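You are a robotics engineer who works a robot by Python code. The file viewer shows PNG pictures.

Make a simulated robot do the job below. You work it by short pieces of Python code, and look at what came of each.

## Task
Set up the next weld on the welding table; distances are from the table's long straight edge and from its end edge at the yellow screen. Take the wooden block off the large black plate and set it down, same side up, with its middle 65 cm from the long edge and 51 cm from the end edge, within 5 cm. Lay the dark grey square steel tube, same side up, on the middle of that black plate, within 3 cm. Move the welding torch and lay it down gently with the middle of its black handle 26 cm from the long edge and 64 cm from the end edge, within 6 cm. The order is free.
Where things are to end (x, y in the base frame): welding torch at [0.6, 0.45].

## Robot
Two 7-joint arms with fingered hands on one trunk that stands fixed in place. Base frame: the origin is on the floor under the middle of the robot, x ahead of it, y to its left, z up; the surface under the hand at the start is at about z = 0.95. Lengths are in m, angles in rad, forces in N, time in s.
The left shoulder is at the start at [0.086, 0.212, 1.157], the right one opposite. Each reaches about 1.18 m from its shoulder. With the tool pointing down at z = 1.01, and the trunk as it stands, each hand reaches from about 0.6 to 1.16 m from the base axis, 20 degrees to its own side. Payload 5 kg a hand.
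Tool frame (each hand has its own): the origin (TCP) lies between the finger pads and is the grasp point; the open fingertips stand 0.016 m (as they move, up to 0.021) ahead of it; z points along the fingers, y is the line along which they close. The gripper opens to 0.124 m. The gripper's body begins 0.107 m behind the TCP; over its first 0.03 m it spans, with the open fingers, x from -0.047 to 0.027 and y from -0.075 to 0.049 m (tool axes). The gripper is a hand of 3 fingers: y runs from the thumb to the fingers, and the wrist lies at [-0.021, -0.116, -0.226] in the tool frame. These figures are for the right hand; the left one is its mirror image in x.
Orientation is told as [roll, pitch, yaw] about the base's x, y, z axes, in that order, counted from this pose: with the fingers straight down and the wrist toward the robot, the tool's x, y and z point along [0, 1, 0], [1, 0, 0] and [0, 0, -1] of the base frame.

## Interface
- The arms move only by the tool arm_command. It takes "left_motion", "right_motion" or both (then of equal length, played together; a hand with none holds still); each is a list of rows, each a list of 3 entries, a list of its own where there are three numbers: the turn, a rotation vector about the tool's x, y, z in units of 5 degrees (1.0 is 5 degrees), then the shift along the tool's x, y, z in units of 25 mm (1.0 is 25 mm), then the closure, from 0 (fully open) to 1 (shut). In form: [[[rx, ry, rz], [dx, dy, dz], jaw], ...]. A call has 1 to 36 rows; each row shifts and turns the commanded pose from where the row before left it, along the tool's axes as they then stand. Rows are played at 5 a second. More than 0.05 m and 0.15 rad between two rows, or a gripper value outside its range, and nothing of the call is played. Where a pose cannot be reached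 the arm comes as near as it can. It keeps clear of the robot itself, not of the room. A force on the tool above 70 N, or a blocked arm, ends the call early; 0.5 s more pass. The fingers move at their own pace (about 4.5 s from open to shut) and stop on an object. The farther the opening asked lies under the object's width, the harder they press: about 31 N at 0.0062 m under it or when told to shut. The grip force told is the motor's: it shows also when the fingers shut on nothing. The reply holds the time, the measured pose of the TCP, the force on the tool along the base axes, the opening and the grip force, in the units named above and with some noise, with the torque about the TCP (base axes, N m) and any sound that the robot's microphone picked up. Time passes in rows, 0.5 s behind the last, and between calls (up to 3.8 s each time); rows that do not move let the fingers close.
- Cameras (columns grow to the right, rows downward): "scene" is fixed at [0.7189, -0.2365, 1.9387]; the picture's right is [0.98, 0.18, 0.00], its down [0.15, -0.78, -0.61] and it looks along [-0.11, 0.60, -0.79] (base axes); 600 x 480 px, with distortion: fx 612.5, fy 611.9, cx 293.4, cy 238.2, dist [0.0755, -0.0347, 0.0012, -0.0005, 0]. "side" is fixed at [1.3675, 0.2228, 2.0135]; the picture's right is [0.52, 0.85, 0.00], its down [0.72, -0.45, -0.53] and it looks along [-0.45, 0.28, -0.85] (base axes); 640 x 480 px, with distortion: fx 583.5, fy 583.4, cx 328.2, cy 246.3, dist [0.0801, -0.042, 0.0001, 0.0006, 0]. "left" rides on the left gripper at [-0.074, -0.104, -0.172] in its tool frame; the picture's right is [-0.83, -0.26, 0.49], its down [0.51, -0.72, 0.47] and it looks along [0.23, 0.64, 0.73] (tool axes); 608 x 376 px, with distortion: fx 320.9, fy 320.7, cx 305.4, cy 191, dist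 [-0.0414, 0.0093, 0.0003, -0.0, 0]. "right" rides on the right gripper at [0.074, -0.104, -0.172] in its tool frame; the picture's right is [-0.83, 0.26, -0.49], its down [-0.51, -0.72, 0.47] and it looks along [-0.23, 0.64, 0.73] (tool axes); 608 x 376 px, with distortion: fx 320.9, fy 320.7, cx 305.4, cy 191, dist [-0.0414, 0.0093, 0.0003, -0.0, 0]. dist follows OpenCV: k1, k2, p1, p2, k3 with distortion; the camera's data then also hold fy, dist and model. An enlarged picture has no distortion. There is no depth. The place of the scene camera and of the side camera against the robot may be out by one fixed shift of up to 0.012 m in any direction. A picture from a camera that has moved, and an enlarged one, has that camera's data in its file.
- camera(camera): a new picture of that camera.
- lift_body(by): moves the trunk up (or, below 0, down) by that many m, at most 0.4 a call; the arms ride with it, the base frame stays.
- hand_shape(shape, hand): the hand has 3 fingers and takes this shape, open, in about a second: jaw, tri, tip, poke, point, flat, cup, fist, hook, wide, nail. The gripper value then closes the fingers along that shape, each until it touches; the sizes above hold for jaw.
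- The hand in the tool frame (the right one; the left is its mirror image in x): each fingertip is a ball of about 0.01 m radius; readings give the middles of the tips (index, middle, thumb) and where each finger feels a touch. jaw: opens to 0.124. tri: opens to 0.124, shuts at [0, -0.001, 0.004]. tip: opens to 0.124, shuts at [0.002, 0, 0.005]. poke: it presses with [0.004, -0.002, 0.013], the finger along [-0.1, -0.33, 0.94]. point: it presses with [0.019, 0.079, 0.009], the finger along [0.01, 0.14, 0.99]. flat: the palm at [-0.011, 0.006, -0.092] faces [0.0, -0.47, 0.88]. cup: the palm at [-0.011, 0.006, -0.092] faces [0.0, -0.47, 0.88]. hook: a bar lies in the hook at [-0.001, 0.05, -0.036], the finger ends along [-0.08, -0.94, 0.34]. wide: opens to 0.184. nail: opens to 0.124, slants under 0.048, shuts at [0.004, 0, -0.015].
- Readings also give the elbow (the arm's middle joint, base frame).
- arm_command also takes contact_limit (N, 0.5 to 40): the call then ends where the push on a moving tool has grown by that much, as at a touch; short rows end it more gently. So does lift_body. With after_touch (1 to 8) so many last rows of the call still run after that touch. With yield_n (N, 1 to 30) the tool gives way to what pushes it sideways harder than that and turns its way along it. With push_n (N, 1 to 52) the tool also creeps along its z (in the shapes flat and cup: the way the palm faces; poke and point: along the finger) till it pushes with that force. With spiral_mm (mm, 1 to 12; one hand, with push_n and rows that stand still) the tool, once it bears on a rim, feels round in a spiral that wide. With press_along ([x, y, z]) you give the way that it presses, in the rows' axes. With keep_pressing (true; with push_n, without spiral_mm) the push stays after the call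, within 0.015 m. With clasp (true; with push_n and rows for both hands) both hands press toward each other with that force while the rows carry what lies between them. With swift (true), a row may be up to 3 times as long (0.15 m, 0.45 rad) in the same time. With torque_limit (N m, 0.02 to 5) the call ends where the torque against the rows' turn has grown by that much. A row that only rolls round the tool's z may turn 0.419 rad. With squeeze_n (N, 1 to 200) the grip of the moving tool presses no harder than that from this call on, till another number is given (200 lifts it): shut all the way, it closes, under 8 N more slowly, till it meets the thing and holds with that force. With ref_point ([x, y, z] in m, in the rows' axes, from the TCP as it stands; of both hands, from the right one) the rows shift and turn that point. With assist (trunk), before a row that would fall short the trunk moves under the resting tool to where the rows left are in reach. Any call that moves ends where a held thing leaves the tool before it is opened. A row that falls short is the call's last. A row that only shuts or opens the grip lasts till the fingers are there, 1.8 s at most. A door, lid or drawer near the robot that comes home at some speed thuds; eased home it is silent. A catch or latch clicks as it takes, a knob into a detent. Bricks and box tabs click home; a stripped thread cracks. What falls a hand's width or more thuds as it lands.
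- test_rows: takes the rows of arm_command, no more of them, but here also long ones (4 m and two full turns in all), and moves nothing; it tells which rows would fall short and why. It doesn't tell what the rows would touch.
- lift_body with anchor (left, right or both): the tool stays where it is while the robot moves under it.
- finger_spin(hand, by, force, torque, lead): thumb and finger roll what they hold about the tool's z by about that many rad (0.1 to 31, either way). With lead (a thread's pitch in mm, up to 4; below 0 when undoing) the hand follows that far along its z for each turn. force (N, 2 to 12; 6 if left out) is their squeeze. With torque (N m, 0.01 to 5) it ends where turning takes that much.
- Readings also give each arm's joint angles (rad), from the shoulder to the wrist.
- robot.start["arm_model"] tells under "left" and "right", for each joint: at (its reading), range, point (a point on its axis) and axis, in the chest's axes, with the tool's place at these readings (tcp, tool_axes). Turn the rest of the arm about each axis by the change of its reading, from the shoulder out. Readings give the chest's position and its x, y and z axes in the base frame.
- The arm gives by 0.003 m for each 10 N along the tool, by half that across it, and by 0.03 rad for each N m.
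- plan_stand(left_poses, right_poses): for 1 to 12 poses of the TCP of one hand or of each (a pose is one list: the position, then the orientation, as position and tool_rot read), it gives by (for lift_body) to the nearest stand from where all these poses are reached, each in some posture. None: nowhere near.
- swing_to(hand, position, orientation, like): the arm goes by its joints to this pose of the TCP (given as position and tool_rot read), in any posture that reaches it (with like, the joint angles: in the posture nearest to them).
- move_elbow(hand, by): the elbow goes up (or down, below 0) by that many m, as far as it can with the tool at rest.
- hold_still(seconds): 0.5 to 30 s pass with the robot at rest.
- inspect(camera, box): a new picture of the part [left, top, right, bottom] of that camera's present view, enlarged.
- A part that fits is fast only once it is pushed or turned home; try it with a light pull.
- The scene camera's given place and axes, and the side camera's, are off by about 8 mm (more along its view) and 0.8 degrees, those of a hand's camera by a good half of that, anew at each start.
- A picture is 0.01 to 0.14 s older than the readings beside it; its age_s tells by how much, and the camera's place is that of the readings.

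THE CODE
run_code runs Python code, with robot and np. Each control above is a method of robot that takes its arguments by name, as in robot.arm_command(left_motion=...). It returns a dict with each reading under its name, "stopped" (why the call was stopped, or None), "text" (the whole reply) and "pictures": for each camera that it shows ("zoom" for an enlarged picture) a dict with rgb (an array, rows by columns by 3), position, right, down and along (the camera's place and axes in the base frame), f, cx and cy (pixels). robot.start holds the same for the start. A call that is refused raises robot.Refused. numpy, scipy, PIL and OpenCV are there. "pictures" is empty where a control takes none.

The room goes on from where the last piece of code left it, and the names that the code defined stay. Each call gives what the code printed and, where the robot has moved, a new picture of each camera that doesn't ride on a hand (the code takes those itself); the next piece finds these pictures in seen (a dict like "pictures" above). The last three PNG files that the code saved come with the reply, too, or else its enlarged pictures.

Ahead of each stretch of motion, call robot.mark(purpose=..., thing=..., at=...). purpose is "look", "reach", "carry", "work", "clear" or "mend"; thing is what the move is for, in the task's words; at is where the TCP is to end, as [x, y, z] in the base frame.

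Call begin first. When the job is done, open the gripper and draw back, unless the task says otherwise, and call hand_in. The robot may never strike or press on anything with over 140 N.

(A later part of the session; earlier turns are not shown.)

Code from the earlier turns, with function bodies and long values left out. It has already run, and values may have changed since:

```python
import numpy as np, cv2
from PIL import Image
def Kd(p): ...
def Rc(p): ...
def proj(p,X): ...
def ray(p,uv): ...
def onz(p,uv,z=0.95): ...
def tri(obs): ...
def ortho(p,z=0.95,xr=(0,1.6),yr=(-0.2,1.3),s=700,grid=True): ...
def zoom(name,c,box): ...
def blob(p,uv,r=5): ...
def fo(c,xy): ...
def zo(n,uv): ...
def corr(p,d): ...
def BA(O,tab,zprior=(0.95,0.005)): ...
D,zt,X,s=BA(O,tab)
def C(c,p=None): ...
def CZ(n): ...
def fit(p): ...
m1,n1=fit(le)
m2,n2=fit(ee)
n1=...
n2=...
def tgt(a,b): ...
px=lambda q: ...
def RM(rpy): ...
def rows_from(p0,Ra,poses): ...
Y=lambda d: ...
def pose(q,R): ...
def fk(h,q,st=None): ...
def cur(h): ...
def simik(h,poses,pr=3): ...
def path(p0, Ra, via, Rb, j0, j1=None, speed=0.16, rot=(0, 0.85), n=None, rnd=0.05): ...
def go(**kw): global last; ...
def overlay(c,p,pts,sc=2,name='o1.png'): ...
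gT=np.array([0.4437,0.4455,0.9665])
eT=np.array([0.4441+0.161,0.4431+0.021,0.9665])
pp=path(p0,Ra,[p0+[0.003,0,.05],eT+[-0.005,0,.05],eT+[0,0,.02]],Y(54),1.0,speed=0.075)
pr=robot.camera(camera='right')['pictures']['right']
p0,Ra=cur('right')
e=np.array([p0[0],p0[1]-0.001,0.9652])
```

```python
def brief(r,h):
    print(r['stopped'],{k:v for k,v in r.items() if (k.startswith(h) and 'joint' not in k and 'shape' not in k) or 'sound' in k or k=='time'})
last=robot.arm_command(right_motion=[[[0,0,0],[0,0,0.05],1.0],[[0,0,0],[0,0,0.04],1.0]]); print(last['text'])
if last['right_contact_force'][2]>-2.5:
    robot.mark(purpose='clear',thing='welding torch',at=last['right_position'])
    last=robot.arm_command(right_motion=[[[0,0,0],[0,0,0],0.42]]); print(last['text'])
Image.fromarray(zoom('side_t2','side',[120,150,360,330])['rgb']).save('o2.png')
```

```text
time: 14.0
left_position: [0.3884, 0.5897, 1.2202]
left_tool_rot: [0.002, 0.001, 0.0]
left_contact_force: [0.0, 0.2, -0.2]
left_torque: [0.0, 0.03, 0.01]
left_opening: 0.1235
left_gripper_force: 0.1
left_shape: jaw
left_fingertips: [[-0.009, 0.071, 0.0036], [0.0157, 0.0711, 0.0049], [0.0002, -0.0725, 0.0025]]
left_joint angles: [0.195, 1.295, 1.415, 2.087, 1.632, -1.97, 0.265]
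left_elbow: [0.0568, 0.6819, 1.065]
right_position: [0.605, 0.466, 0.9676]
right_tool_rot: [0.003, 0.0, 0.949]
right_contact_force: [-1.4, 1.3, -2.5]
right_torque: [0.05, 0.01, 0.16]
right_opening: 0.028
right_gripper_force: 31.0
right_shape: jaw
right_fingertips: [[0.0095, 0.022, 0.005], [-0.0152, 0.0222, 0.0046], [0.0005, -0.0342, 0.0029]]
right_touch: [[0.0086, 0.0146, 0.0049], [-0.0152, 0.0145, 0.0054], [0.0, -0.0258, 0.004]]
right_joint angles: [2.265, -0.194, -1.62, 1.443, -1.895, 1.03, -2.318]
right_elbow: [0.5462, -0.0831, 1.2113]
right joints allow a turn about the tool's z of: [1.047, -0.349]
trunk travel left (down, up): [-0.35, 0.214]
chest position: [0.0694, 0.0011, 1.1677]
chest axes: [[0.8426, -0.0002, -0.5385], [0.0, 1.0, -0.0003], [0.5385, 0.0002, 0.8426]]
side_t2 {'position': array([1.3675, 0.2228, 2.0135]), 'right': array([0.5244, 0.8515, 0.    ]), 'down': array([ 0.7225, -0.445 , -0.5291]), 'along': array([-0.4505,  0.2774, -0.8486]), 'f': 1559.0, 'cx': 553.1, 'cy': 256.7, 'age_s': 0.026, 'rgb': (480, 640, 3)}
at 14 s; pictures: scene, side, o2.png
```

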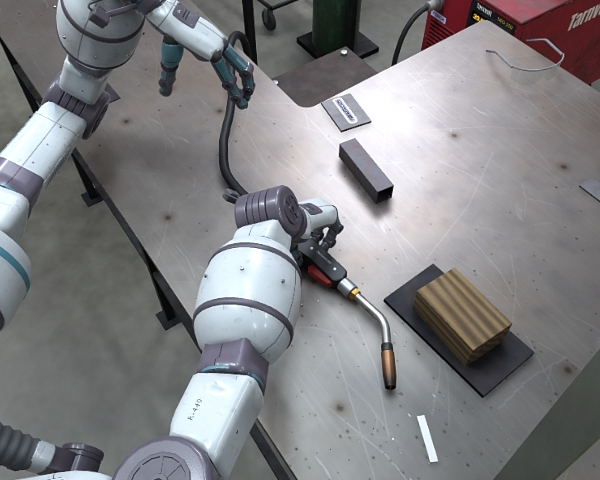

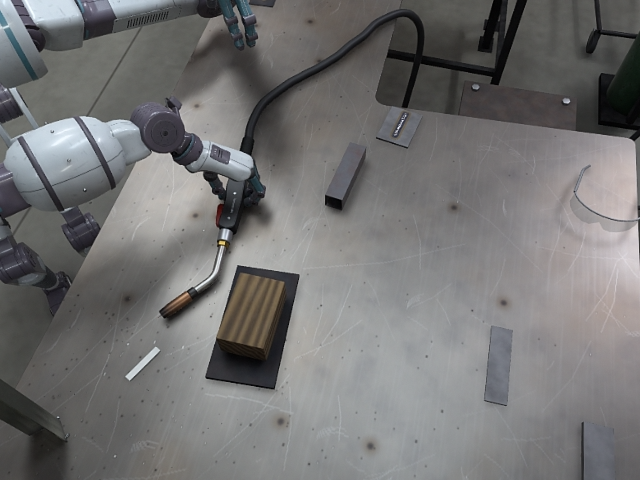

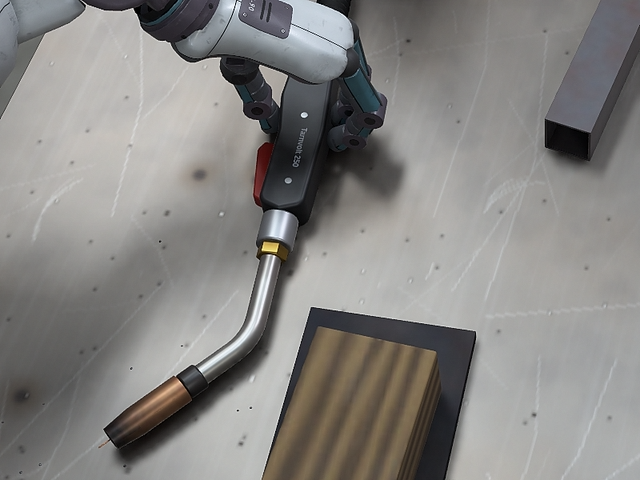

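```python
parkR=np.array([0.62,0.07,1.14])
robot.mark(purpose='clear',thing='welding torch',at=parkR.tolist())
last=robot.arm_command(right_motion=[[[0,0,0],[0,0,0],0.42]]); brief(last,'right'); print([l for l in last['text'].split('\n') if not l.startswith(('left_','right_','chest'))])
cB=np.mean([X[k] for k in('bN','bW','bS','bE')],0); cP=np.mean([X[k] for k in('pN','pW','pS','pE')],0); cU=np.mean([X[k] for k in('tN','tW','tS','tE')],0)
print(cB,cP,cU)
p0,Ra=cur('right')
ppr=path(p0,Ra,[p0+[0,0,.10],parkR],Y(25),0.42,0.0,n=16,rot=(0.3,1))
ppl=path(*cur('left'),[[cB[0]-.01,cB[1]+.005,1.125],[cB[0]+.001,cB[1]+.001,1.06]],Y(45),0,n=18)
A_=ppr+[ppr[-1]]*8; B_=[(*cur('left'),0)]*6+ppl
def keypts(p,R,s): return p+np.array([[0,0,0],[0,.08,-.03],[0,-.075,0],[0,0,-.11],[s*.074,-.104,-.172],[-s*.021,-.116,-.226]])@R.T
print([round(float(np.min(np.linalg.norm(keypts(a[0],a[1],1)[:,None]-keypts(b[0],b[1],-1)[None],axis=2))),2) for a,b in zip(A_,B_)])
print(robot.test_rows(right_motion=rows_from(*cur('right'),A_),left_motion=rows_from(*cur('left'),B_))['text'])
simik('right',ppr)
```

```text
None {'time': 17.0, 'right_position': [0.6054, 0.4661, 0.967], 'right_tool_rot': [0.004, -0.002, 0.953], 'right_contact_force': [-0.8, -0.5, -0.3], 'right_mean force': [-0.28, 0.43, -1.21], 'right_torque': [-0.01, -0.01, 0.0], 'right_opening': 0.0714, 'right_gripper_force': 0.1, 'right_fingertips': [[0.0089, 0.0453, 0.0047], [-0.0161, 0.0454, 0.0041], [0.0003, -0.0472, 0.0024]], 'right_elbow': [0.5425, -0.0843, 1.2084]}
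['time: 17.0', "right joints allow a turn about the tool's z of: [0.873, -0.349]", 'trunk travel left (down, up): [-0.35, 0.214]']
[0.8974 0.3556 1.0166] [0.8978 0.3554 0.9549] [0.6917 0.6973 0.9862]
[0.2, 0.19, 0.18, 0.17, 0.2, 0.24, 0.27, 0.3, 0.31, 0.3, 0.29, 0.29, 0.28, 0.28, 0.28, 0.27, 0.25, 0.24, 0.24, 0.24, 0.24, 0.24, 0.23, 0.23]
every row is in reach
left fingertips at the last pose, as now bent (base frame): [[0.954, 0.401, 1.058], [0.936, 0.418, 1.057], [0.846, 0.306, 1.06]]
right fingertips at the last pose, as now bent (base frame): [[0.654, 0.096, 1.134], [0.664, 0.073, 1.135], [0.574, 0.049, 1.136]]
0 [0.605 0.466 0.972] elbow [ 0.545 -0.084  1.215] wrist [0.556 0.359 1.198] [ 2.27 -0.2  -1.61  1.44 -1.89  1.03 -2.33] 0.0
3 [0.606 0.462 1.041] elbow [ 0.54  -0.088  1.25 ] wrist [0.556 0.355 1.267] [ 2.34 -0.19 -1.54  1.42 -1.8   1.09 -2.38] 0.0
6 [0.61  0.351 1.088] elbow [ 0.55  -0.195  1.278] wrist [0.555 0.247 1.313] [ 2.39  0.04 -1.5   1.66 -1.77  1.16 -2.32] 0.0
9 [0.614 0.224 1.112] elbow [ 0.534 -0.31   1.298] wrist [0.542 0.131 1.337] [ 2.44  0.28 -1.49  1.89 -1.77  1.24 -2.16] 0.0
12 [0.618 0.111 1.132] elbow [ 0.498 -0.405  1.308] wrist [0.529 0.034 1.358] [ 2.48  0.49 -1.48  2.03 -1.75  1.33 -2.05] 0.0
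15 [0.62 0.07 1.14] elbow [ 0.481 -0.436  1.311] wrist [0.524 0.002 1.366] [ 2.5   0.56 -1.48  2.08 -1.74  1.38 -2.  ] 0.0
at 17 s; pictures: scene, side
```

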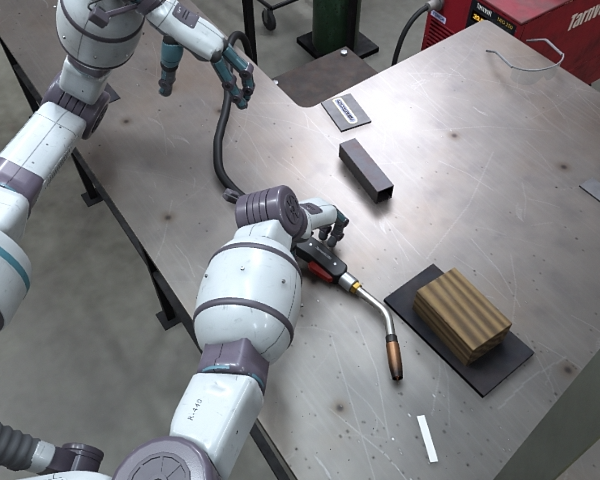

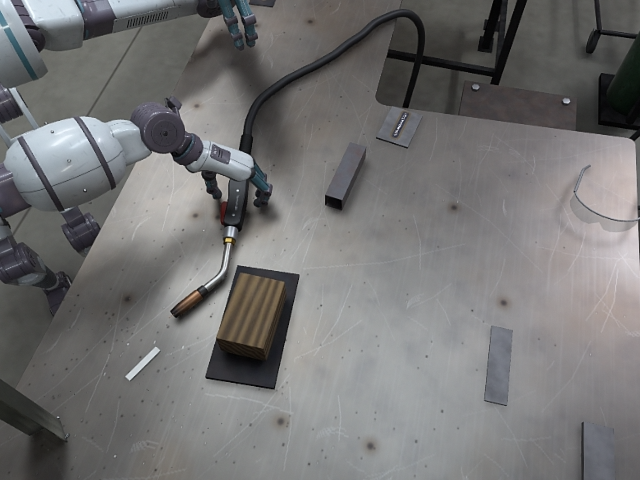

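```python
robot.mark(purpose='clear',thing='welding torch',at=parkR.tolist())
go(right=ppr)
Image.fromarray(zoom('side_t2','side',[120,150,360,330])['rgb']).save('o1.png')
Image.fromarray(zoom('scene_t2','scene',[230,190,480,390])['rgb']).save('o2.png')
```

```text
time: 20.5
left_position: [0.3891, 0.5879, 1.2195]
left_tool_rot: [0.002, 0.001, 0.0]
left_contact_force: [-0.1, -0.4, 0.2]
left_torque: [0.01, 0.05, 0.02]
left_opening: 0.1235
left_gripper_force: 0.1
left_shape: jaw
left_fingertips: [[-0.009, 0.071, 0.0036], [0.0157, 0.0711, 0.0049], [0.0002, -0.0725, 0.0025]]
left_joint angles: [0.197, 1.297, 1.415, 2.086, 1.634, -1.972, 0.265]
left_elbow: [0.0555, 0.6818, 1.0641]
right_position: [0.6177, 0.0693, 1.1395]
right_tool_rot: [0.002, 0.0, 0.43]
right_contact_force: [-0.3, -1.3, 0.0]
right_torque: [0.01, -0.02, -0.02]
right_opening: 0.1226
right_gripper_force: 0.0
right_shape: jaw
right_fingertips: [[0.0093, 0.0707, 0.0036], [-0.0159, 0.0705, 0.0048], [-0.0002, -0.072, 0.0021]]
right_joint angles: [2.506, 0.562, -1.48, 2.082, -1.744, 1.382, -1.988]
right_elbow: [0.483, -0.4388, 1.3101]
right joints allow a turn about the tool's z of: [5.411, -0.698]
trunk travel left (down, up): [-0.35, 0.214]
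chest position: [0.0685, 0.0003, 1.1656]
chest axes: [[0.8422, 0.0, -0.5392], [0.0001, 1.0, 0.0001], [0.5392, -0.0001, 0.8422]]
side_t2 {'position': array([1.3675, 0.2228, 2.0135]), 'right': array([0.5244, 0.8515, 0.    ]), 'down': array([ 0.7225, -0.445 , -0.5291]), 'along': array([-0.4505,  0.2774, -0.8486]), 'f': 1559.0, 'cx': 553.1, 'cy': 256.7, 'age_s': 0.044, 'rgb': (480, 640, 3)}
scene_t2 {'position': array([ 0.7189, -0.2365,  1.9387]), 'right': array([0.9829, 0.184 , 0.    ]), 'down': array([ 0.1457, -0.778 , -0.6111]), 'along': array([-0.1125,  0.6006, -0.7916]), 'f': 1472.0, 'cx': 153.2, 'cy': 115.7, 'age_s': 0.016, 'rgb': (479, 600, 3)}
at 21 s; pictures: scene, side, o1.png, o2.png
```

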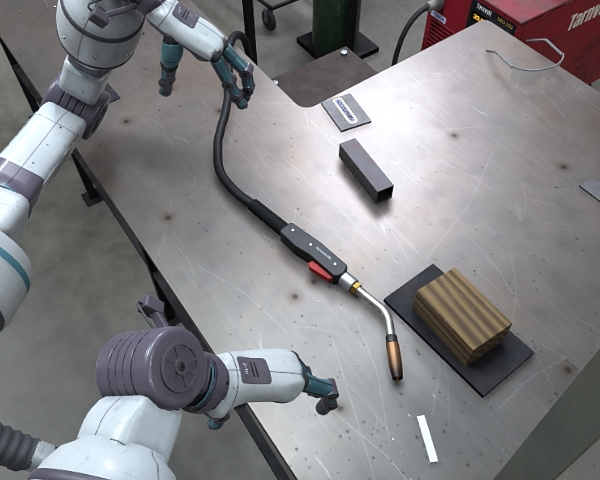

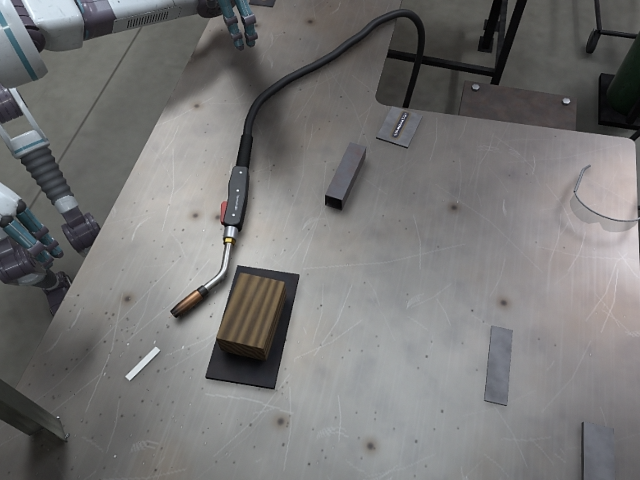

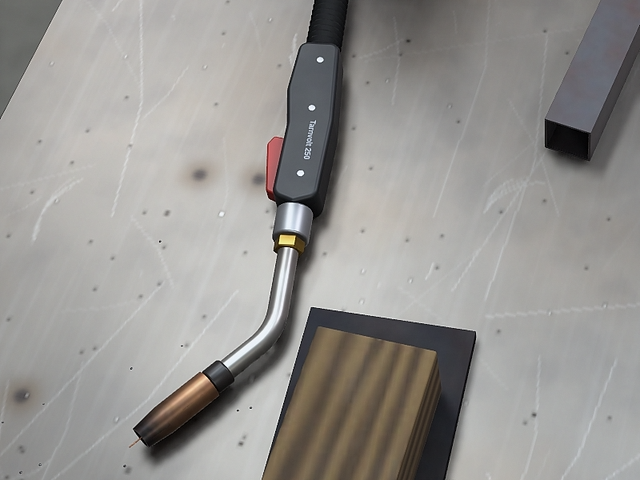

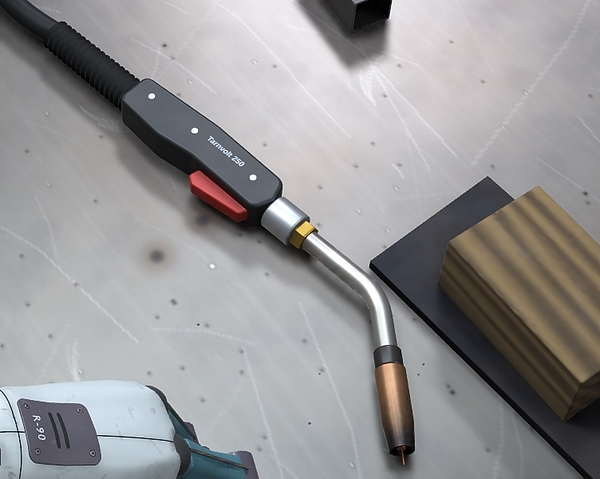

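```python
def edges(q): return round(float((q[:2]-m1)@n1),3),round(float((q[:2]-m2)@n2),3)
S=[tri([(CZ('side_t2'),a),(CZ('scene_t2'),b)])[0] for a,b in [((320,59.5),(151,96.5)),((311.5,107.5),(194.5,130.5)),((300.5,173),(253,177.5))]]
hm=(S[0]+S[2])/2; print(S,hm,edges(hm))
gB=np.array([cB[0]+.001,cB[1]+.001,0.994])
robot.mark(purpose='reach',thing='wooden block',at=gB.tolist())
ppl=path(*cur('left'),[[cB[0]-.01,cB[1]+.005,1.125],[gB[0],gB[1],1.06]],Y(45),0,n=18)
go(left=ppl)
pl=robot.camera(camera='left')['pictures']['left']
overlay('left',pl,[X[k] for k in('bN','bW','bS','bE','bSb','bEb','pS','pE','pW')])
```

```text
[array([0.5702, 0.496 , 0.9797]), array([0.6117, 0.4672, 0.9807]), array([0.665 , 0.4302, 0.9803])] [0.6176 0.4631 0.98  ] (0.265, 0.663)
time: 24.6
left_position: [0.8957, 0.3579, 1.0607]
left_tool_rot: [0.002, 0.0, 0.784]
left_contact_force: [0.3, -0.5, 0.1]
left_torque: [-0.02, -0.01, 0.0]
left_opening: 0.1235
left_gripper_force: 0.0
left_shape: jaw
left_fingertips: [[-0.009, 0.071, 0.0036], [0.016, 0.0716, 0.0053], [0.0002, -0.0725, 0.0025]]
left_joint angles: [-0.476, 2.4, 1.021, 1.478, 1.318, -1.36, 1.501]
left_elbow: [0.4167, 0.5134, 1.328]
right_position: [0.6179, 0.0693, 1.1396]
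right_tool_rot: [-0.001, 0.0, 0.433]
right_contact_force: [0.6, -0.3, -0.3]
right_torque: [0.0, -0.02, 0.0]
right_opening: 0.1226
right_gripper_force: 0.1
right_shape: jaw
right_fingertips: [[0.0093, 0.0707, 0.0036], [-0.0159, 0.0705, 0.0048], [-0.0002, -0.072, 0.0021]]
right_joint angles: [2.503, 0.56, -1.482, 2.082, -1.745, 1.381, -1.99]
right_elbow: [0.4826, -0.4369, 1.3113]
left joints allow a turn about the tool's z of: [2.443, -0.873]
trunk travel left (down, up): [-0.35, 0.214]
chest position: [0.0701, -0.0007, 1.168]
chest axes: [[0.843, -0.0001, -0.538], [0.0001, 1.0, 0.0], [0.538, 0.0, 0.843]]
at 25 s; pictures: scene, side, o1.png
```

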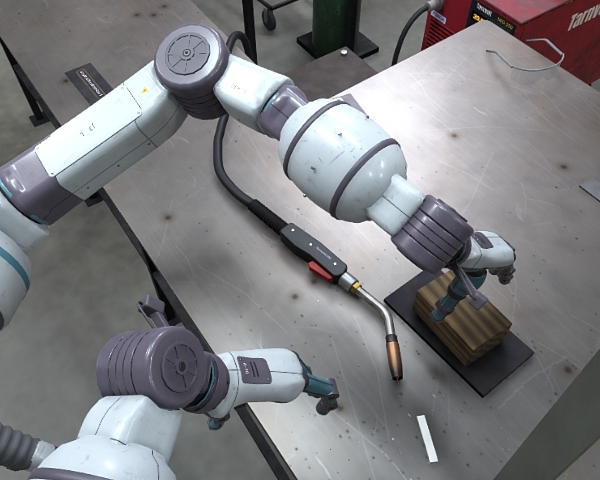

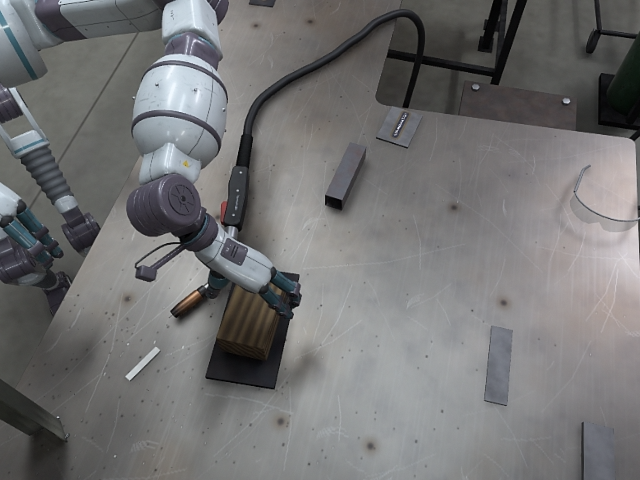

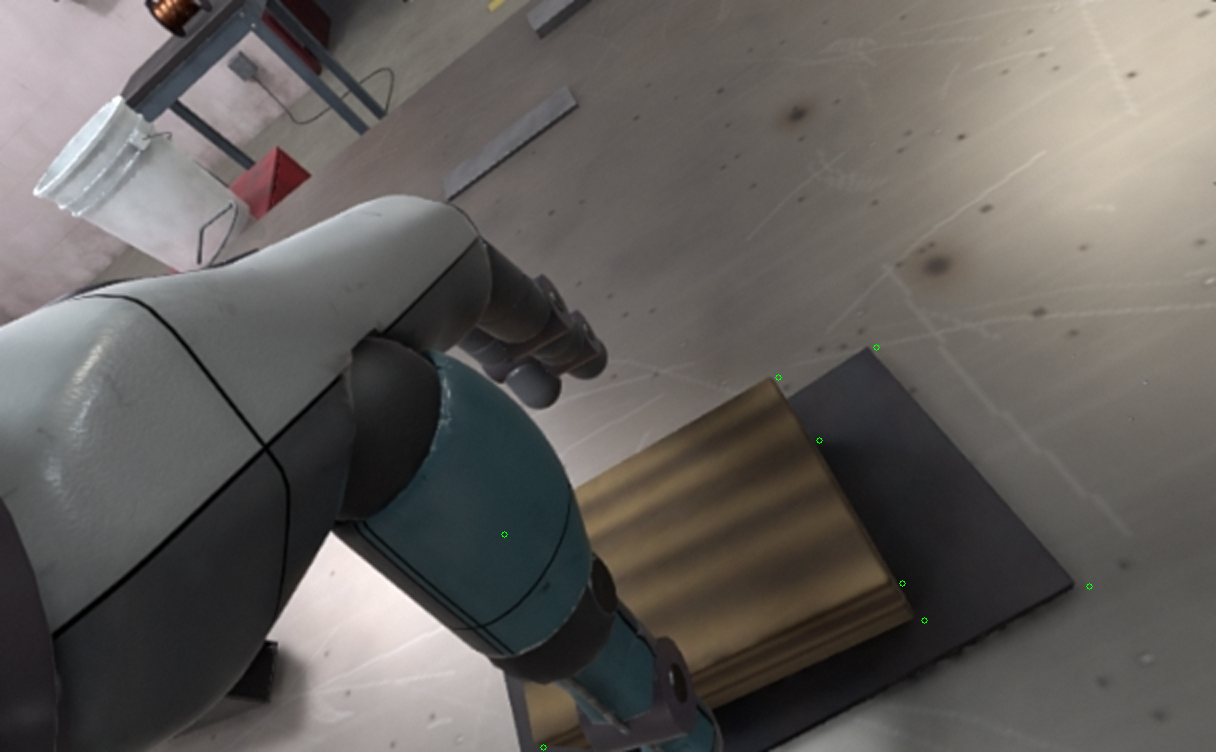

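```python
print(onz(C('left',pl),[(772/2,377/2),(889/2,582/2)],1.0166),X['bE'],X['bS'])
gB=np.array([0.896,0.3575,0.994])
robot.mark(purpose='reach',thing='wooden block',at=gB.tolist())
def go(**kw):
    global last
    a={};hs=[]
    for h in('left','right'):
        if h in kw: a[h+'_motion']=rows_from(*cur(h),kw.pop(h));hs.append(h)
    last=robot.arm_command(**a,**kw)
    other='right_' if hs==['left'] else 'left_' if hs==['right'] else '#'
    print('\n'.join(l for l in last['text'].split('\n') if not l.startswith((other,'chest','trunk travel'))),'\nstopped:',last['stopped']); return last
pp=path(*cur('left'),[gB],Y(45),0,0.04,n=6)+[(gB,Y(45),1.0)]
go(left=pp)
pl=robot.camera(camera='left')['pictures']['left']
overlay('left',pl,[X[k] for k in('bN','bW','bS','bE','bSb','bEb','pS','pE','pW')])
```

```text
[[0.9774 0.3408 1.0166]
 [0.9135 0.278  1.0166]] [0.9779 0.3384 1.0166] [0.9148 0.2749 1.0154]
time: 28.2
left_position: [0.8969, 0.3553, 0.998]
left_tool_rot: [0.002, -0.002, 0.784]
left_contact_force: [-1.5, -0.8, -0.1]
left_torque: [0.07, -0.03, -0.02]
left_opening: 0.0842
left_gripper_force: 31.0
left_shape: jaw
left_fingertips: [[-0.009, 0.0495, 0.0056], [0.0154, 0.0493, 0.0051], [-0.0003, -0.0546, 0.0047]]
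left_touch: [[-0.0095, 0.043, 0.0053], [0.0148, 0.0413, 0.0054], [0.0006, -0.0482, 0.0034]]
left_joint angles: [-0.545, 2.393, 1.0, 1.508, 1.258, -1.306, 1.573]
left_elbow: [0.4303, 0.5161, 1.3035]
left joints allow a turn about the tool's z of: [2.618, -0.873] 
stopped: None
at 28 s; pictures: scene, side, o1.png
```

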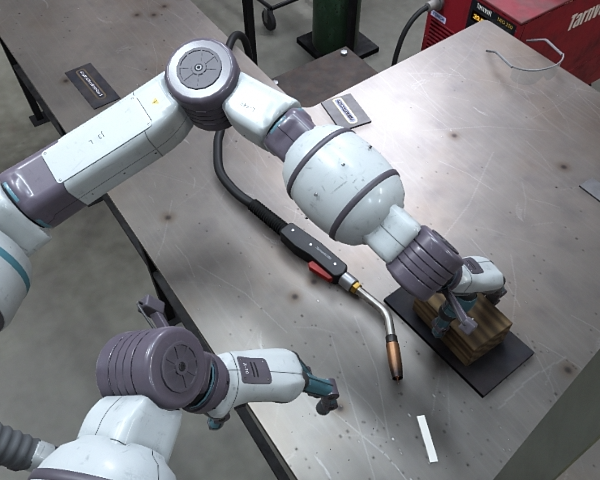

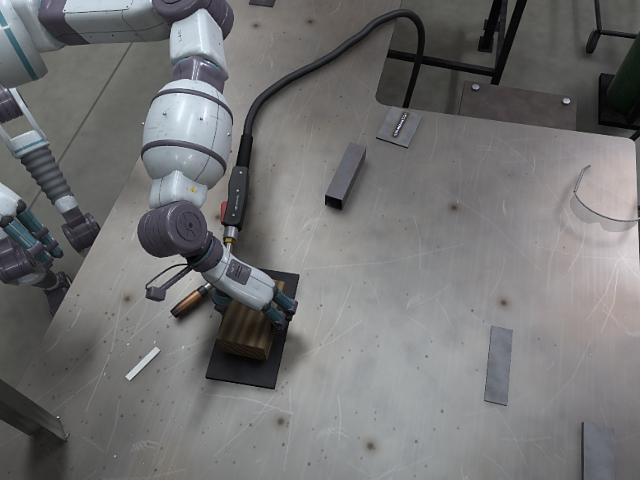

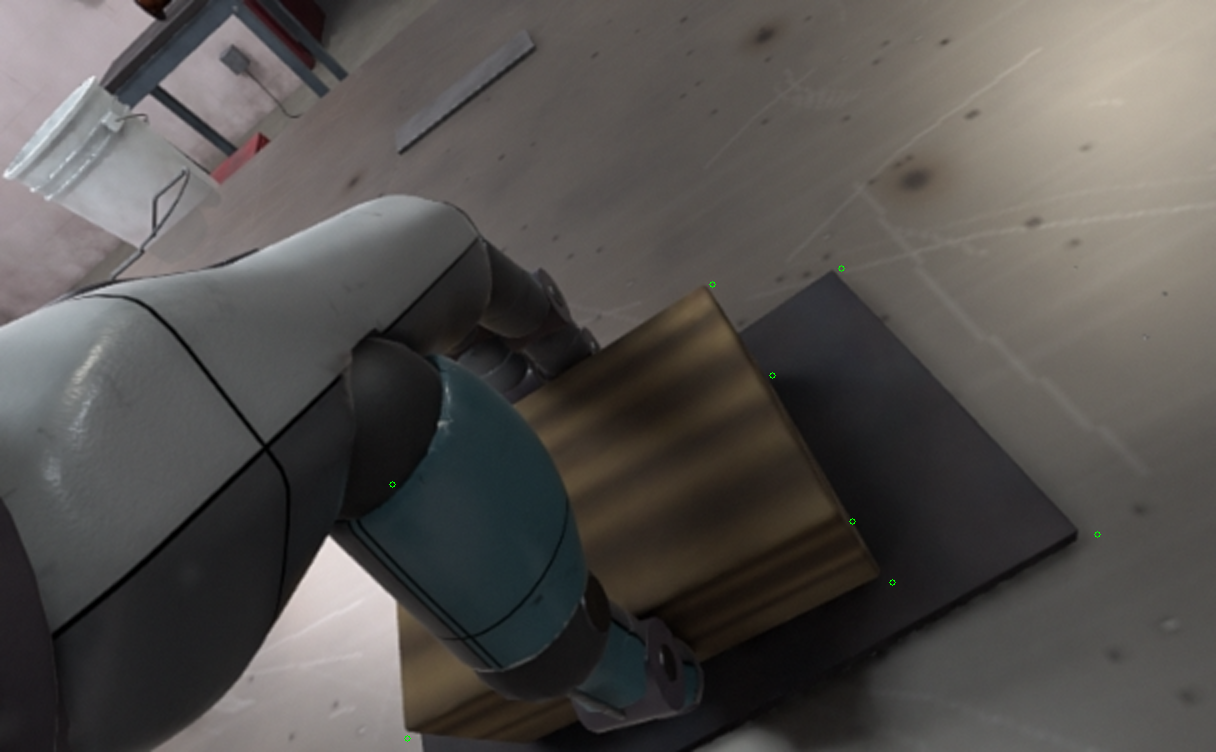

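```python
eB=np.array([0.960,0.666,0.990])
robot.mark(purpose='carry',thing='wooden block',at=eB.tolist())
p0,Ra=cur('left')
pp=path(p0,Ra,[p0+[0,0,.055],eB+[-.002,-.01,.06],eB+[0,0,.013]],Y(45),1.0,speed=0.11)
t=robot.test_rows(left_motion=rows_from(p0,Ra,pp+[(eB-[0,0,.006],Y(45),1)]))['text'];print(len(pp),t)
if t.startswith('every'):
    go(left=pp)
    if last['stopped'] is None and last['left_opening']>0.07:
        p0,Ra=cur('left')
        go(left=path(p0,Ra,[[p0[0],p0[1],0.9865]],Ra,1.0,n=7),contact_limit=5)
pl=robot.camera(camera='left')['pictures']['left']
overlay('left',pl,[X['A']])
```

```text
18 every row is in reach
left fingertips at the last pose, as now bent (base frame): [[1.001, 0.696, 0.974], [0.984, 0.713, 0.974], [0.921, 0.628, 0.975]]
time: 30.9
left_position: [0.9449, 0.5897, 1.0461]
left_tool_rot: [-0.004, 0.007, 0.789]
left_contact_force: [-0.1, 0.4, 0.9]
left_torque: [0.01, -0.01, 0.01]
left_opening: 0.0337
left_gripper_force: 0.0
left_shape: jaw
left_fingertips: [[-0.0078, 0.024, 0.0052], [0.0144, 0.0295, 0.0045], [-0.0013, -0.0244, 0.0035]]
left_joint angles: [-0.581, 2.3, 1.037, 1.054, 1.375, -1.164, 1.045]
left_elbow: [0.4063, 0.5467, 1.2786]
left joints allow a turn about the tool's z of: [1.396, -0.873]
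stopped in row 12 (left hand): the held thing left the tool; the commanded pose is now the measured one 
stopped: stopped in row 12 (left hand): the held thing left the tool; the commanded pose is now the measured one
at 31 s; pictures: scene, side, o1.png
```

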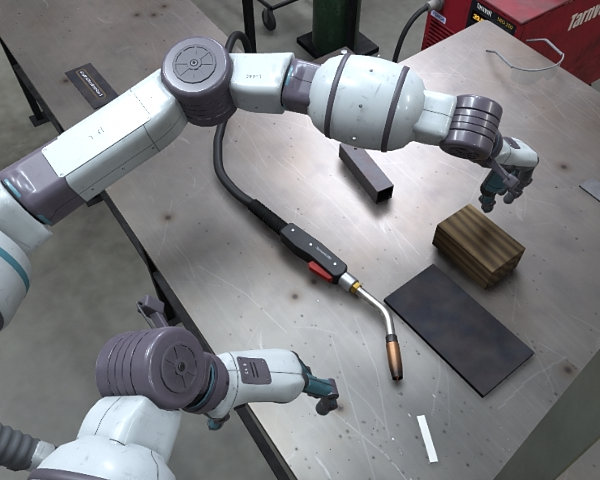

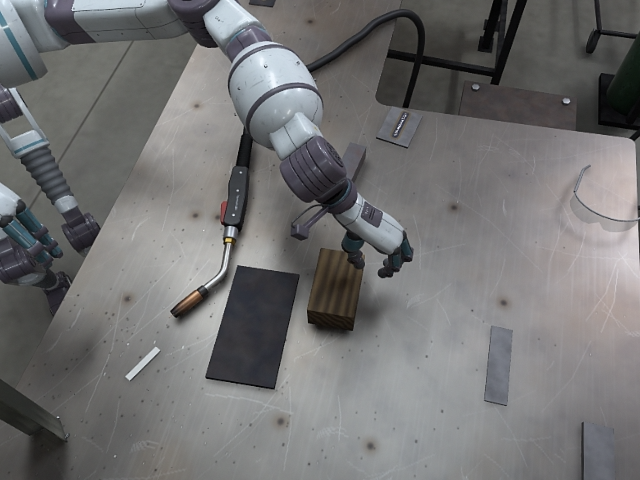

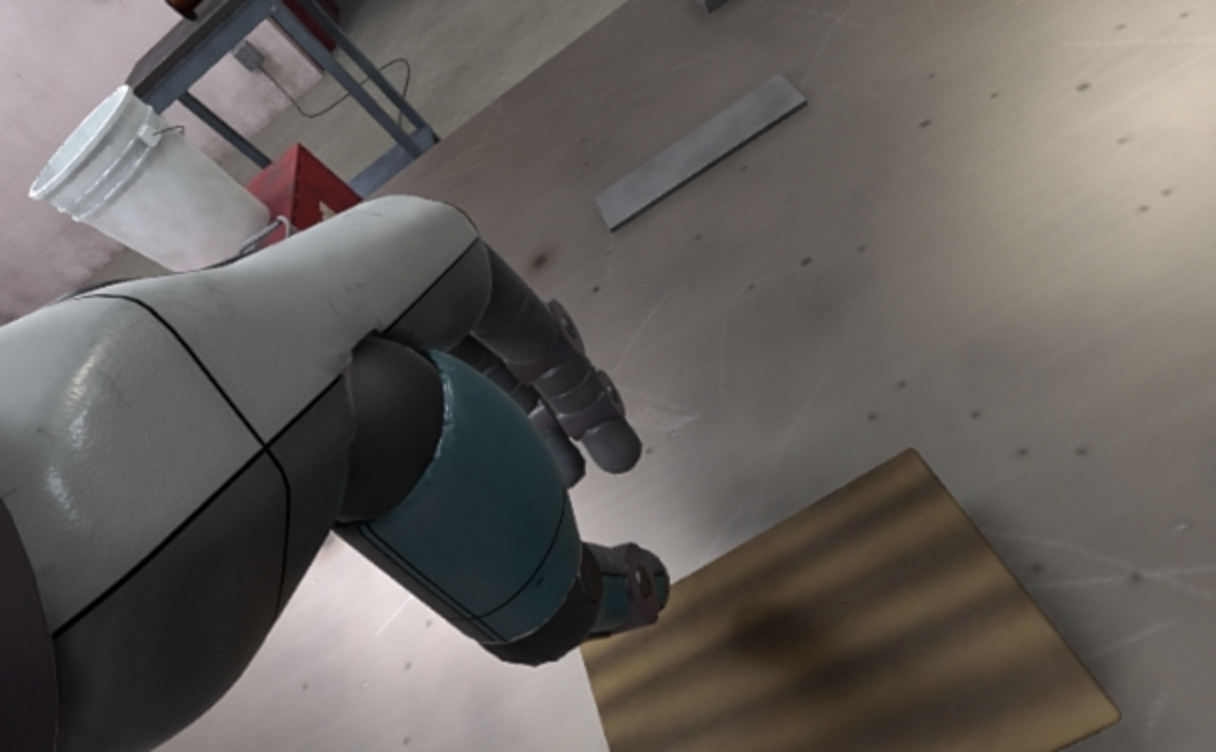

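```python
print(last['text'])
Image.fromarray(zoom('side_b2','side',[250,225,430,360])['rgb']).save('o1.png')
Image.fromarray(zoom('scene_b2','scene',[400,180,560,308])['rgb']).save('o2.png')
```

```text
time: 30.9
left_position: [0.9449, 0.5897, 1.0461]
left_tool_rot: [-0.004, 0.007, 0.789]
left_contact_force: [-0.1, 0.4, 0.9]
left_torque: [0.01, -0.01, 0.01]
left_opening: 0.0337
left_gripper_force: 0.0
left_shape: jaw
left_fingertips: [[-0.0078, 0.024, 0.0052], [0.0144, 0.0295, 0.0045], [-0.0013, -0.0244, 0.0035]]
left_joint angles: [-0.581, 2.3, 1.037, 1.054, 1.375, -1.164, 1.045]
left_elbow: [0.4063, 0.5467, 1.2786]
right_position: [0.6185, 0.0707, 1.14]
right_tool_rot: [0.001, 0.002, 0.43]
right_contact_force: [0.3, 0.7, 0.1]
right_torque: [0.01, -0.01, -0.01]
right_opening: 0.1226
right_gripper_force: 0.0
right_shape: jaw
right_fingertips: [[0.0093, 0.0707, 0.0036], [-0.0159, 0.0705, 0.0048], [-0.0002, -0.072, 0.0021]]
right_joint angles: [2.505, 0.562, -1.482, 2.082, -1.745, 1.382, -1.99]
right_elbow: [0.4797, -0.4354, 1.3119]
left joints allow a turn about the tool's z of: [1.396, -0.873]
trunk travel left (down, up): [-0.349, 0.214]
chest position: [0.0702, 0.0012, 1.1676]
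chest axes: [[0.8423, -0.0004, -0.5389], [0.0, 1.0, -0.0007], [0.5389, 0.0006, 0.8423]]
stopped in row 12 (left hand): the held thing left the tool; the commanded pose is now the measured one
side_b2 {'position': array([1.3675, 0.2228, 2.0135]), 'right': array([0.5244, 0.8515, 0.    ]), 'down': array([ 0.7225, -0.445 , -0.5291]), 'along': array([-0.4505,  0.2774, -0.8486]), 'f': 2078.7, 'cx': 278.3, 'cy': 76.0, 'age_s': 0.047, 'rgb': (480, 640, 3)}
scene_b2 {'position': array([ 0.7189, -0.2365,  1.9387]), 'right': array([0.9829, 0.184 , 0.    ]), 'down': array([ 0.1457, -0.778 , -0.6111]), 'along': array([-0.1125,  0.6006, -0.7916]), 'f': 2296.4, 'cx': -393.2, 'cy': 217.8, 'age_s': 0.019, 'rgb': (479, 600, 3)}
at 32 s; pictures: o1.png, o2.png
```

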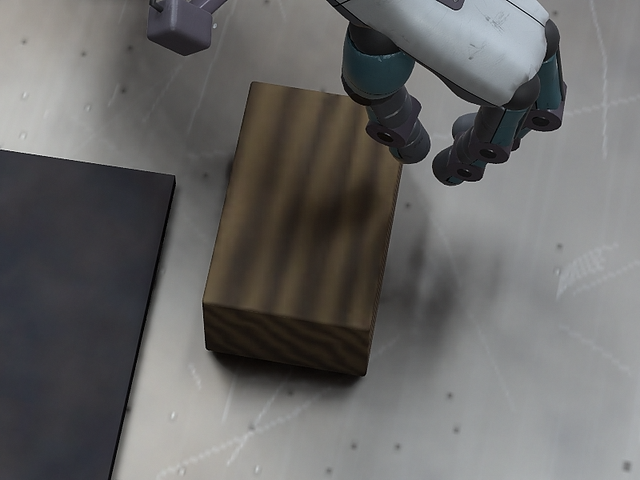

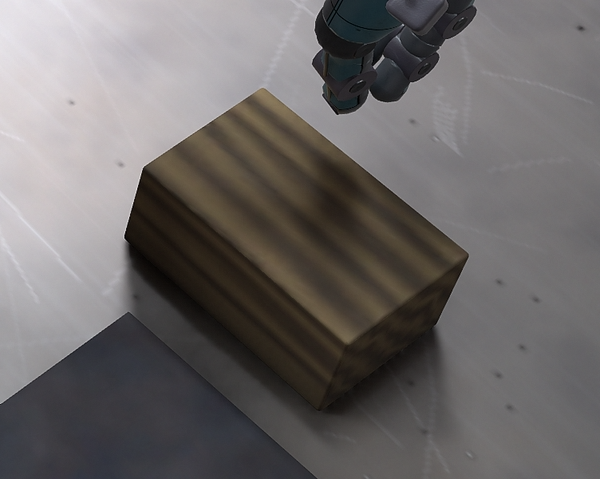

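```python
B={}
for k,a,b in [('W',(252,81),(143,168)),('S',(202.5,302),(347,346)),('E',(369,330),(469,255)),('Sb',(206,349),(321,410)),('Eb',(365,377),(435,326))]:
    B[k],e=tri([(CZ('side_b2'),a),(CZ('scene_b2'),b)]);print(k,B[k],e)
B['N']=onz(CZ('scene_b2'),[(263,87)],B['W'][2])[0]
cB2=np.mean([B[k] for k in 'NWSE'],0); d=(B['S']-B['W']+B['E']-B['N'])/2; yb=np.degrees(np.arctan2(d[1],d[0]))+90
print(cB2,yb,np.linalg.norm(B['E']-B['S']))
def face(p,c):
    uv=proj(p,c).astype(np.float32); H=cv2.getPerspectiveTransform(uv,np.float32([[0,0],[0,270],[420,270],[420,0]])); return cv2.warpPerspective(p['rgb'],H,(420,270))
Image.fromarray(np.hstack([face(CZ('scene_block'),[X['b'+k] for k in 'NWSE']),face(CZ('scene_b2'),[B[k] for k in 'NWSE'])])).save('o1.png')
for i,q in enumerate(pp): print(i+1,q[0])
r=robot.camera(camera='left'); print(r['text']); pl=r['pictures']['left']
print(onz(C('left',pl),[(914/2,447/2),(1122/2,717/2)],1.0085))
```

```text
W [0.8459 0.5381 1.0072] [0.0002, 0.0002]
S [0.9488 0.4452 1.0062] [0.0003, 0.0003]
E [1.0087 0.5114 1.0072] [0.0002, 0.0002]
Sb [0.95   0.4449 0.9488] [0.0001, 0.0001]
Eb [1.0089 0.5114 0.945 ] [0.0003, 0.0003]
[0.9273 0.5248 1.0069] 47.83894378314685 0.08927789048117565
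1 [0.8969 0.3553 1.0015]
2 [0.8969 0.3553 1.0105]
3 [0.8969 0.3553 1.025 ]
4 [0.8985 0.3629 1.0427]
5 [0.9032 0.3862 1.0515]
6 [0.9091 0.4155 1.0524]
7 [0.9152 0.4454 1.0521]
8 [0.9213 0.4752 1.0518]
9 [0.9273 0.505  1.0515]
10 [0.9334 0.5349 1.0512]
11 [0.9394 0.5647 1.0509]
12 [0.9455 0.5945 1.0506]
13 [0.9515 0.6238 1.0495]
14 [0.9563 0.6477 1.0429]
15 [0.9589 0.6603 1.0286]
16 [0.9595 0.6635 1.0147]
17 [0.9599 0.6653 1.0062]
18 [0.96  0.666 1.003]
taken
[[1.0046 0.5131 1.0085]
 [0.9461 0.4487 1.0085]]
at 32 s; pictures: o1.png
```

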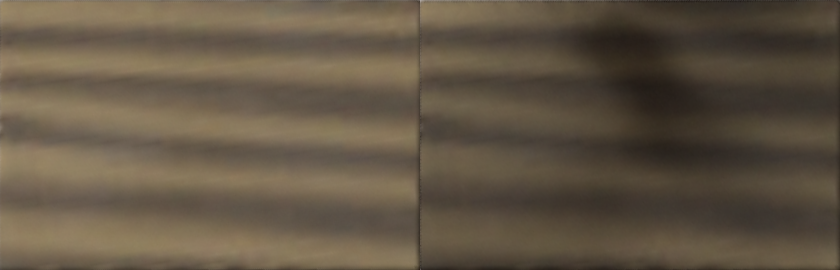

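```python
gB=np.array([0.9262,0.5275,0.973])
robot.mark(purpose='mend',thing='wooden block',at=gB.tolist())
pp=path(*cur('left'),[[gB[0],gB[1],1.04]],Y(47.8),0,n=12)
go(left=pp)
pl=robot.camera(camera='left')['pictures']['left']
overlay('left',pl,[B[k] for k in B])
```

```text
time: 34.5
left_position: [0.9261, 0.5269, 1.042]
left_tool_rot: [-0.003, 0.0, 0.83]
left_contact_force: [0.1, 0.1, 0.1]
left_torque: [0.03, 0.0, -0.01]
left_opening: 0.1176
left_gripper_force: 0.0
left_shape: jaw
left_fingertips: [[-0.0087, 0.0702, 0.0038], [0.0157, 0.0708, 0.0051], [0.0007, -0.0726, 0.0016]]
left_joint angles: [-0.534, 2.299, 1.0, 1.232, 1.319, -1.229, 1.253]
left_elbow: [0.3976, 0.5494, 1.291]
left joints allow a turn about the tool's z of: [1.92, -0.873] 
stopped: None
at 35 s; pictures: scene, side, o1.png
```

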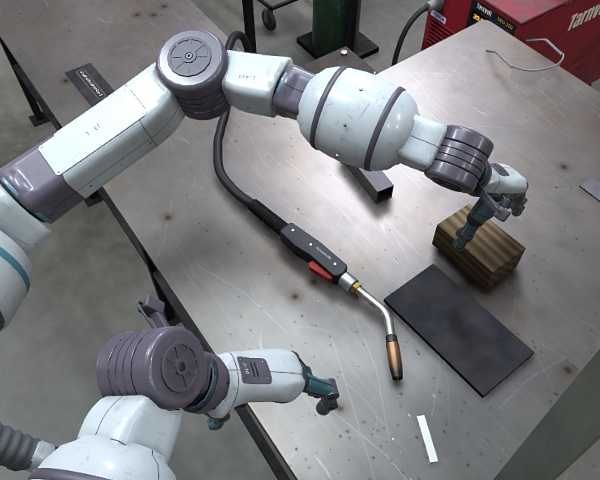

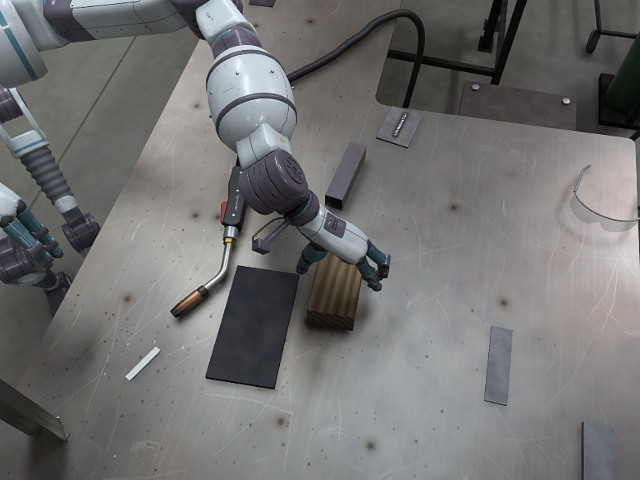

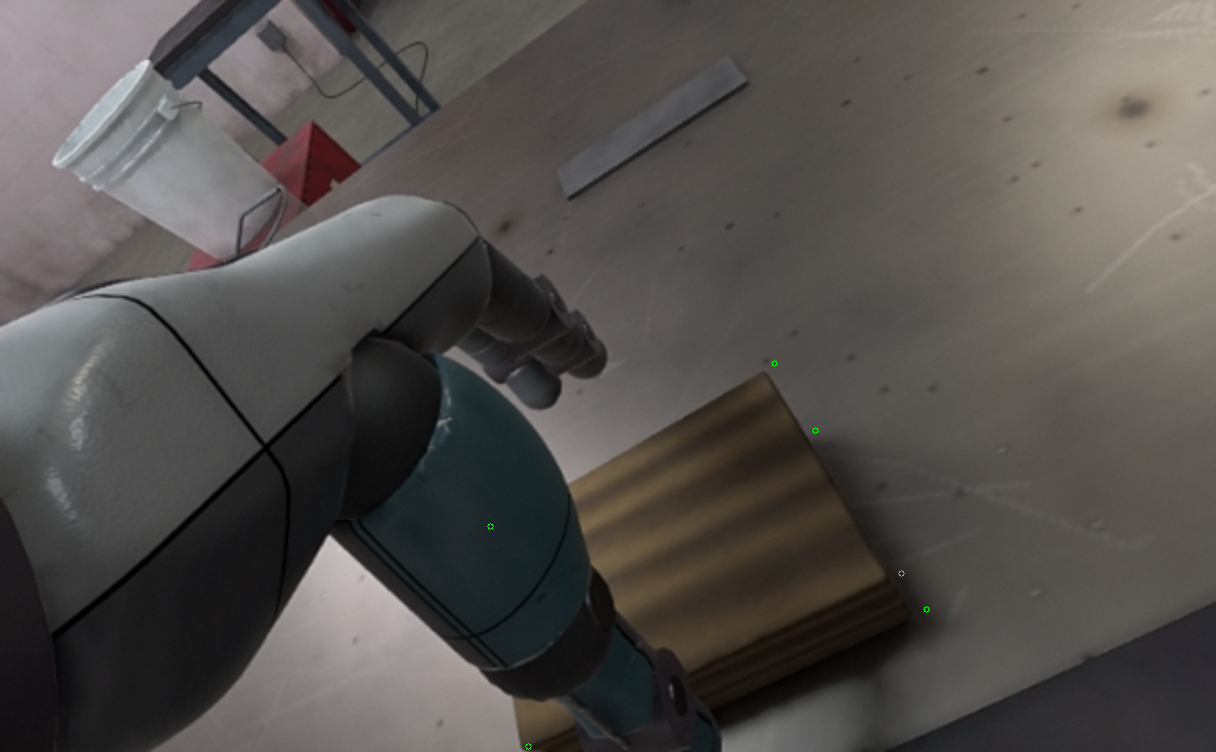

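```python
print(onz(C('left',pl),[(766/2,372/2),(887/2,578/2)],1.0072)-[B['E'],B['S']])
gB=np.array([0.9255,0.5268,0.973])
robot.mark(purpose='mend',thing='wooden block',at=gB.tolist())
go(left=path(*cur('left'),[gB],Y(47.8),0,n=7)+[(gB,Y(47.8),1.0)]*2)
pl0=robot.camera(camera='left')['pictures']['left']
zg=last['left_position'][2]
overlay('left',pl0,[B[k] for k in B])
if last['stopped'] is None and last['left_opening']>0.075:
    robot.mark(purpose='carry',thing='wooden block',at=[0.96,0.666,zg])
    p0,Ra=cur('left')
    go(left=path(p0,Ra,[p0+[0.001,0.004,0.02]],Ra,1.0,n=5))
    pl1=robot.camera(camera='left')['pictures']['left']
    overlay('left',pl1,[B[k] for k in B],name='o2.png')
```

```text
[[-0.0047  0.0014  0.    ]
 [-0.0032  0.0028  0.001 ]]
time: 39.1
left_position: [0.9245, 0.5279, 0.9728]
left_tool_rot: [-0.001, -0.004, 0.84]
left_contact_force: [0.2, -1.5, 1.8]
left_mean force: [-0.83, -1.23, 1.56]
left_torque: [0.22, -0.12, 0.01]
left_opening: 0.0898
left_gripper_force: 30.9
left_shape: jaw
left_fingertips: [[-0.0075, 0.0495, 0.005], [0.0162, 0.05, 0.005], [0.0002, -0.0551, 0.0047]]
left_touch: [[-0.0079, 0.0434, 0.0052], [0.0159, 0.0426, 0.0044], [-0.0025, -0.0462, -0.0411]]
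left_joint angles: [-0.604, 2.286, 0.979, 1.267, 1.264, -1.168, 1.335]
left_elbow: [0.4035, 0.5528, 1.2715]
left joints allow a turn about the tool's z of: [1.92, -1.047] 
stopped: None
time: 40.4
left_position: [0.9269, 0.5315, 0.9913]
left_tool_rot: [-0.001, 0.002, 0.839]
left_contact_force: [0.2, -0.8, -4.8]
left_torque: [0.02, -0.02, 0.01]
left_opening: 0.0904
left_gripper_force: 31.0
left_shape: jaw
left_fingertips: [[-0.0075, 0.0495, 0.005], [0.0162, 0.05, 0.005], [0.0002, -0.0551, 0.0047]]
left_touch: [[-0.0096, 0.0427, 0.0051], [0.0157, 0.0426, 0.0045], [-0.0015, -0.0455, -0.0395]]
left_joint angles: [-0.585, 2.293, 0.984, 1.244, 1.29, -1.183, 1.302]
left_elbow: [0.4008, 0.5519, 1.2772]
left joints allow a turn about the tool's z of: [1.92, -1.047] 
stopped: None
at 40 s; pictures: scene, side, o1.png, o2.png
```

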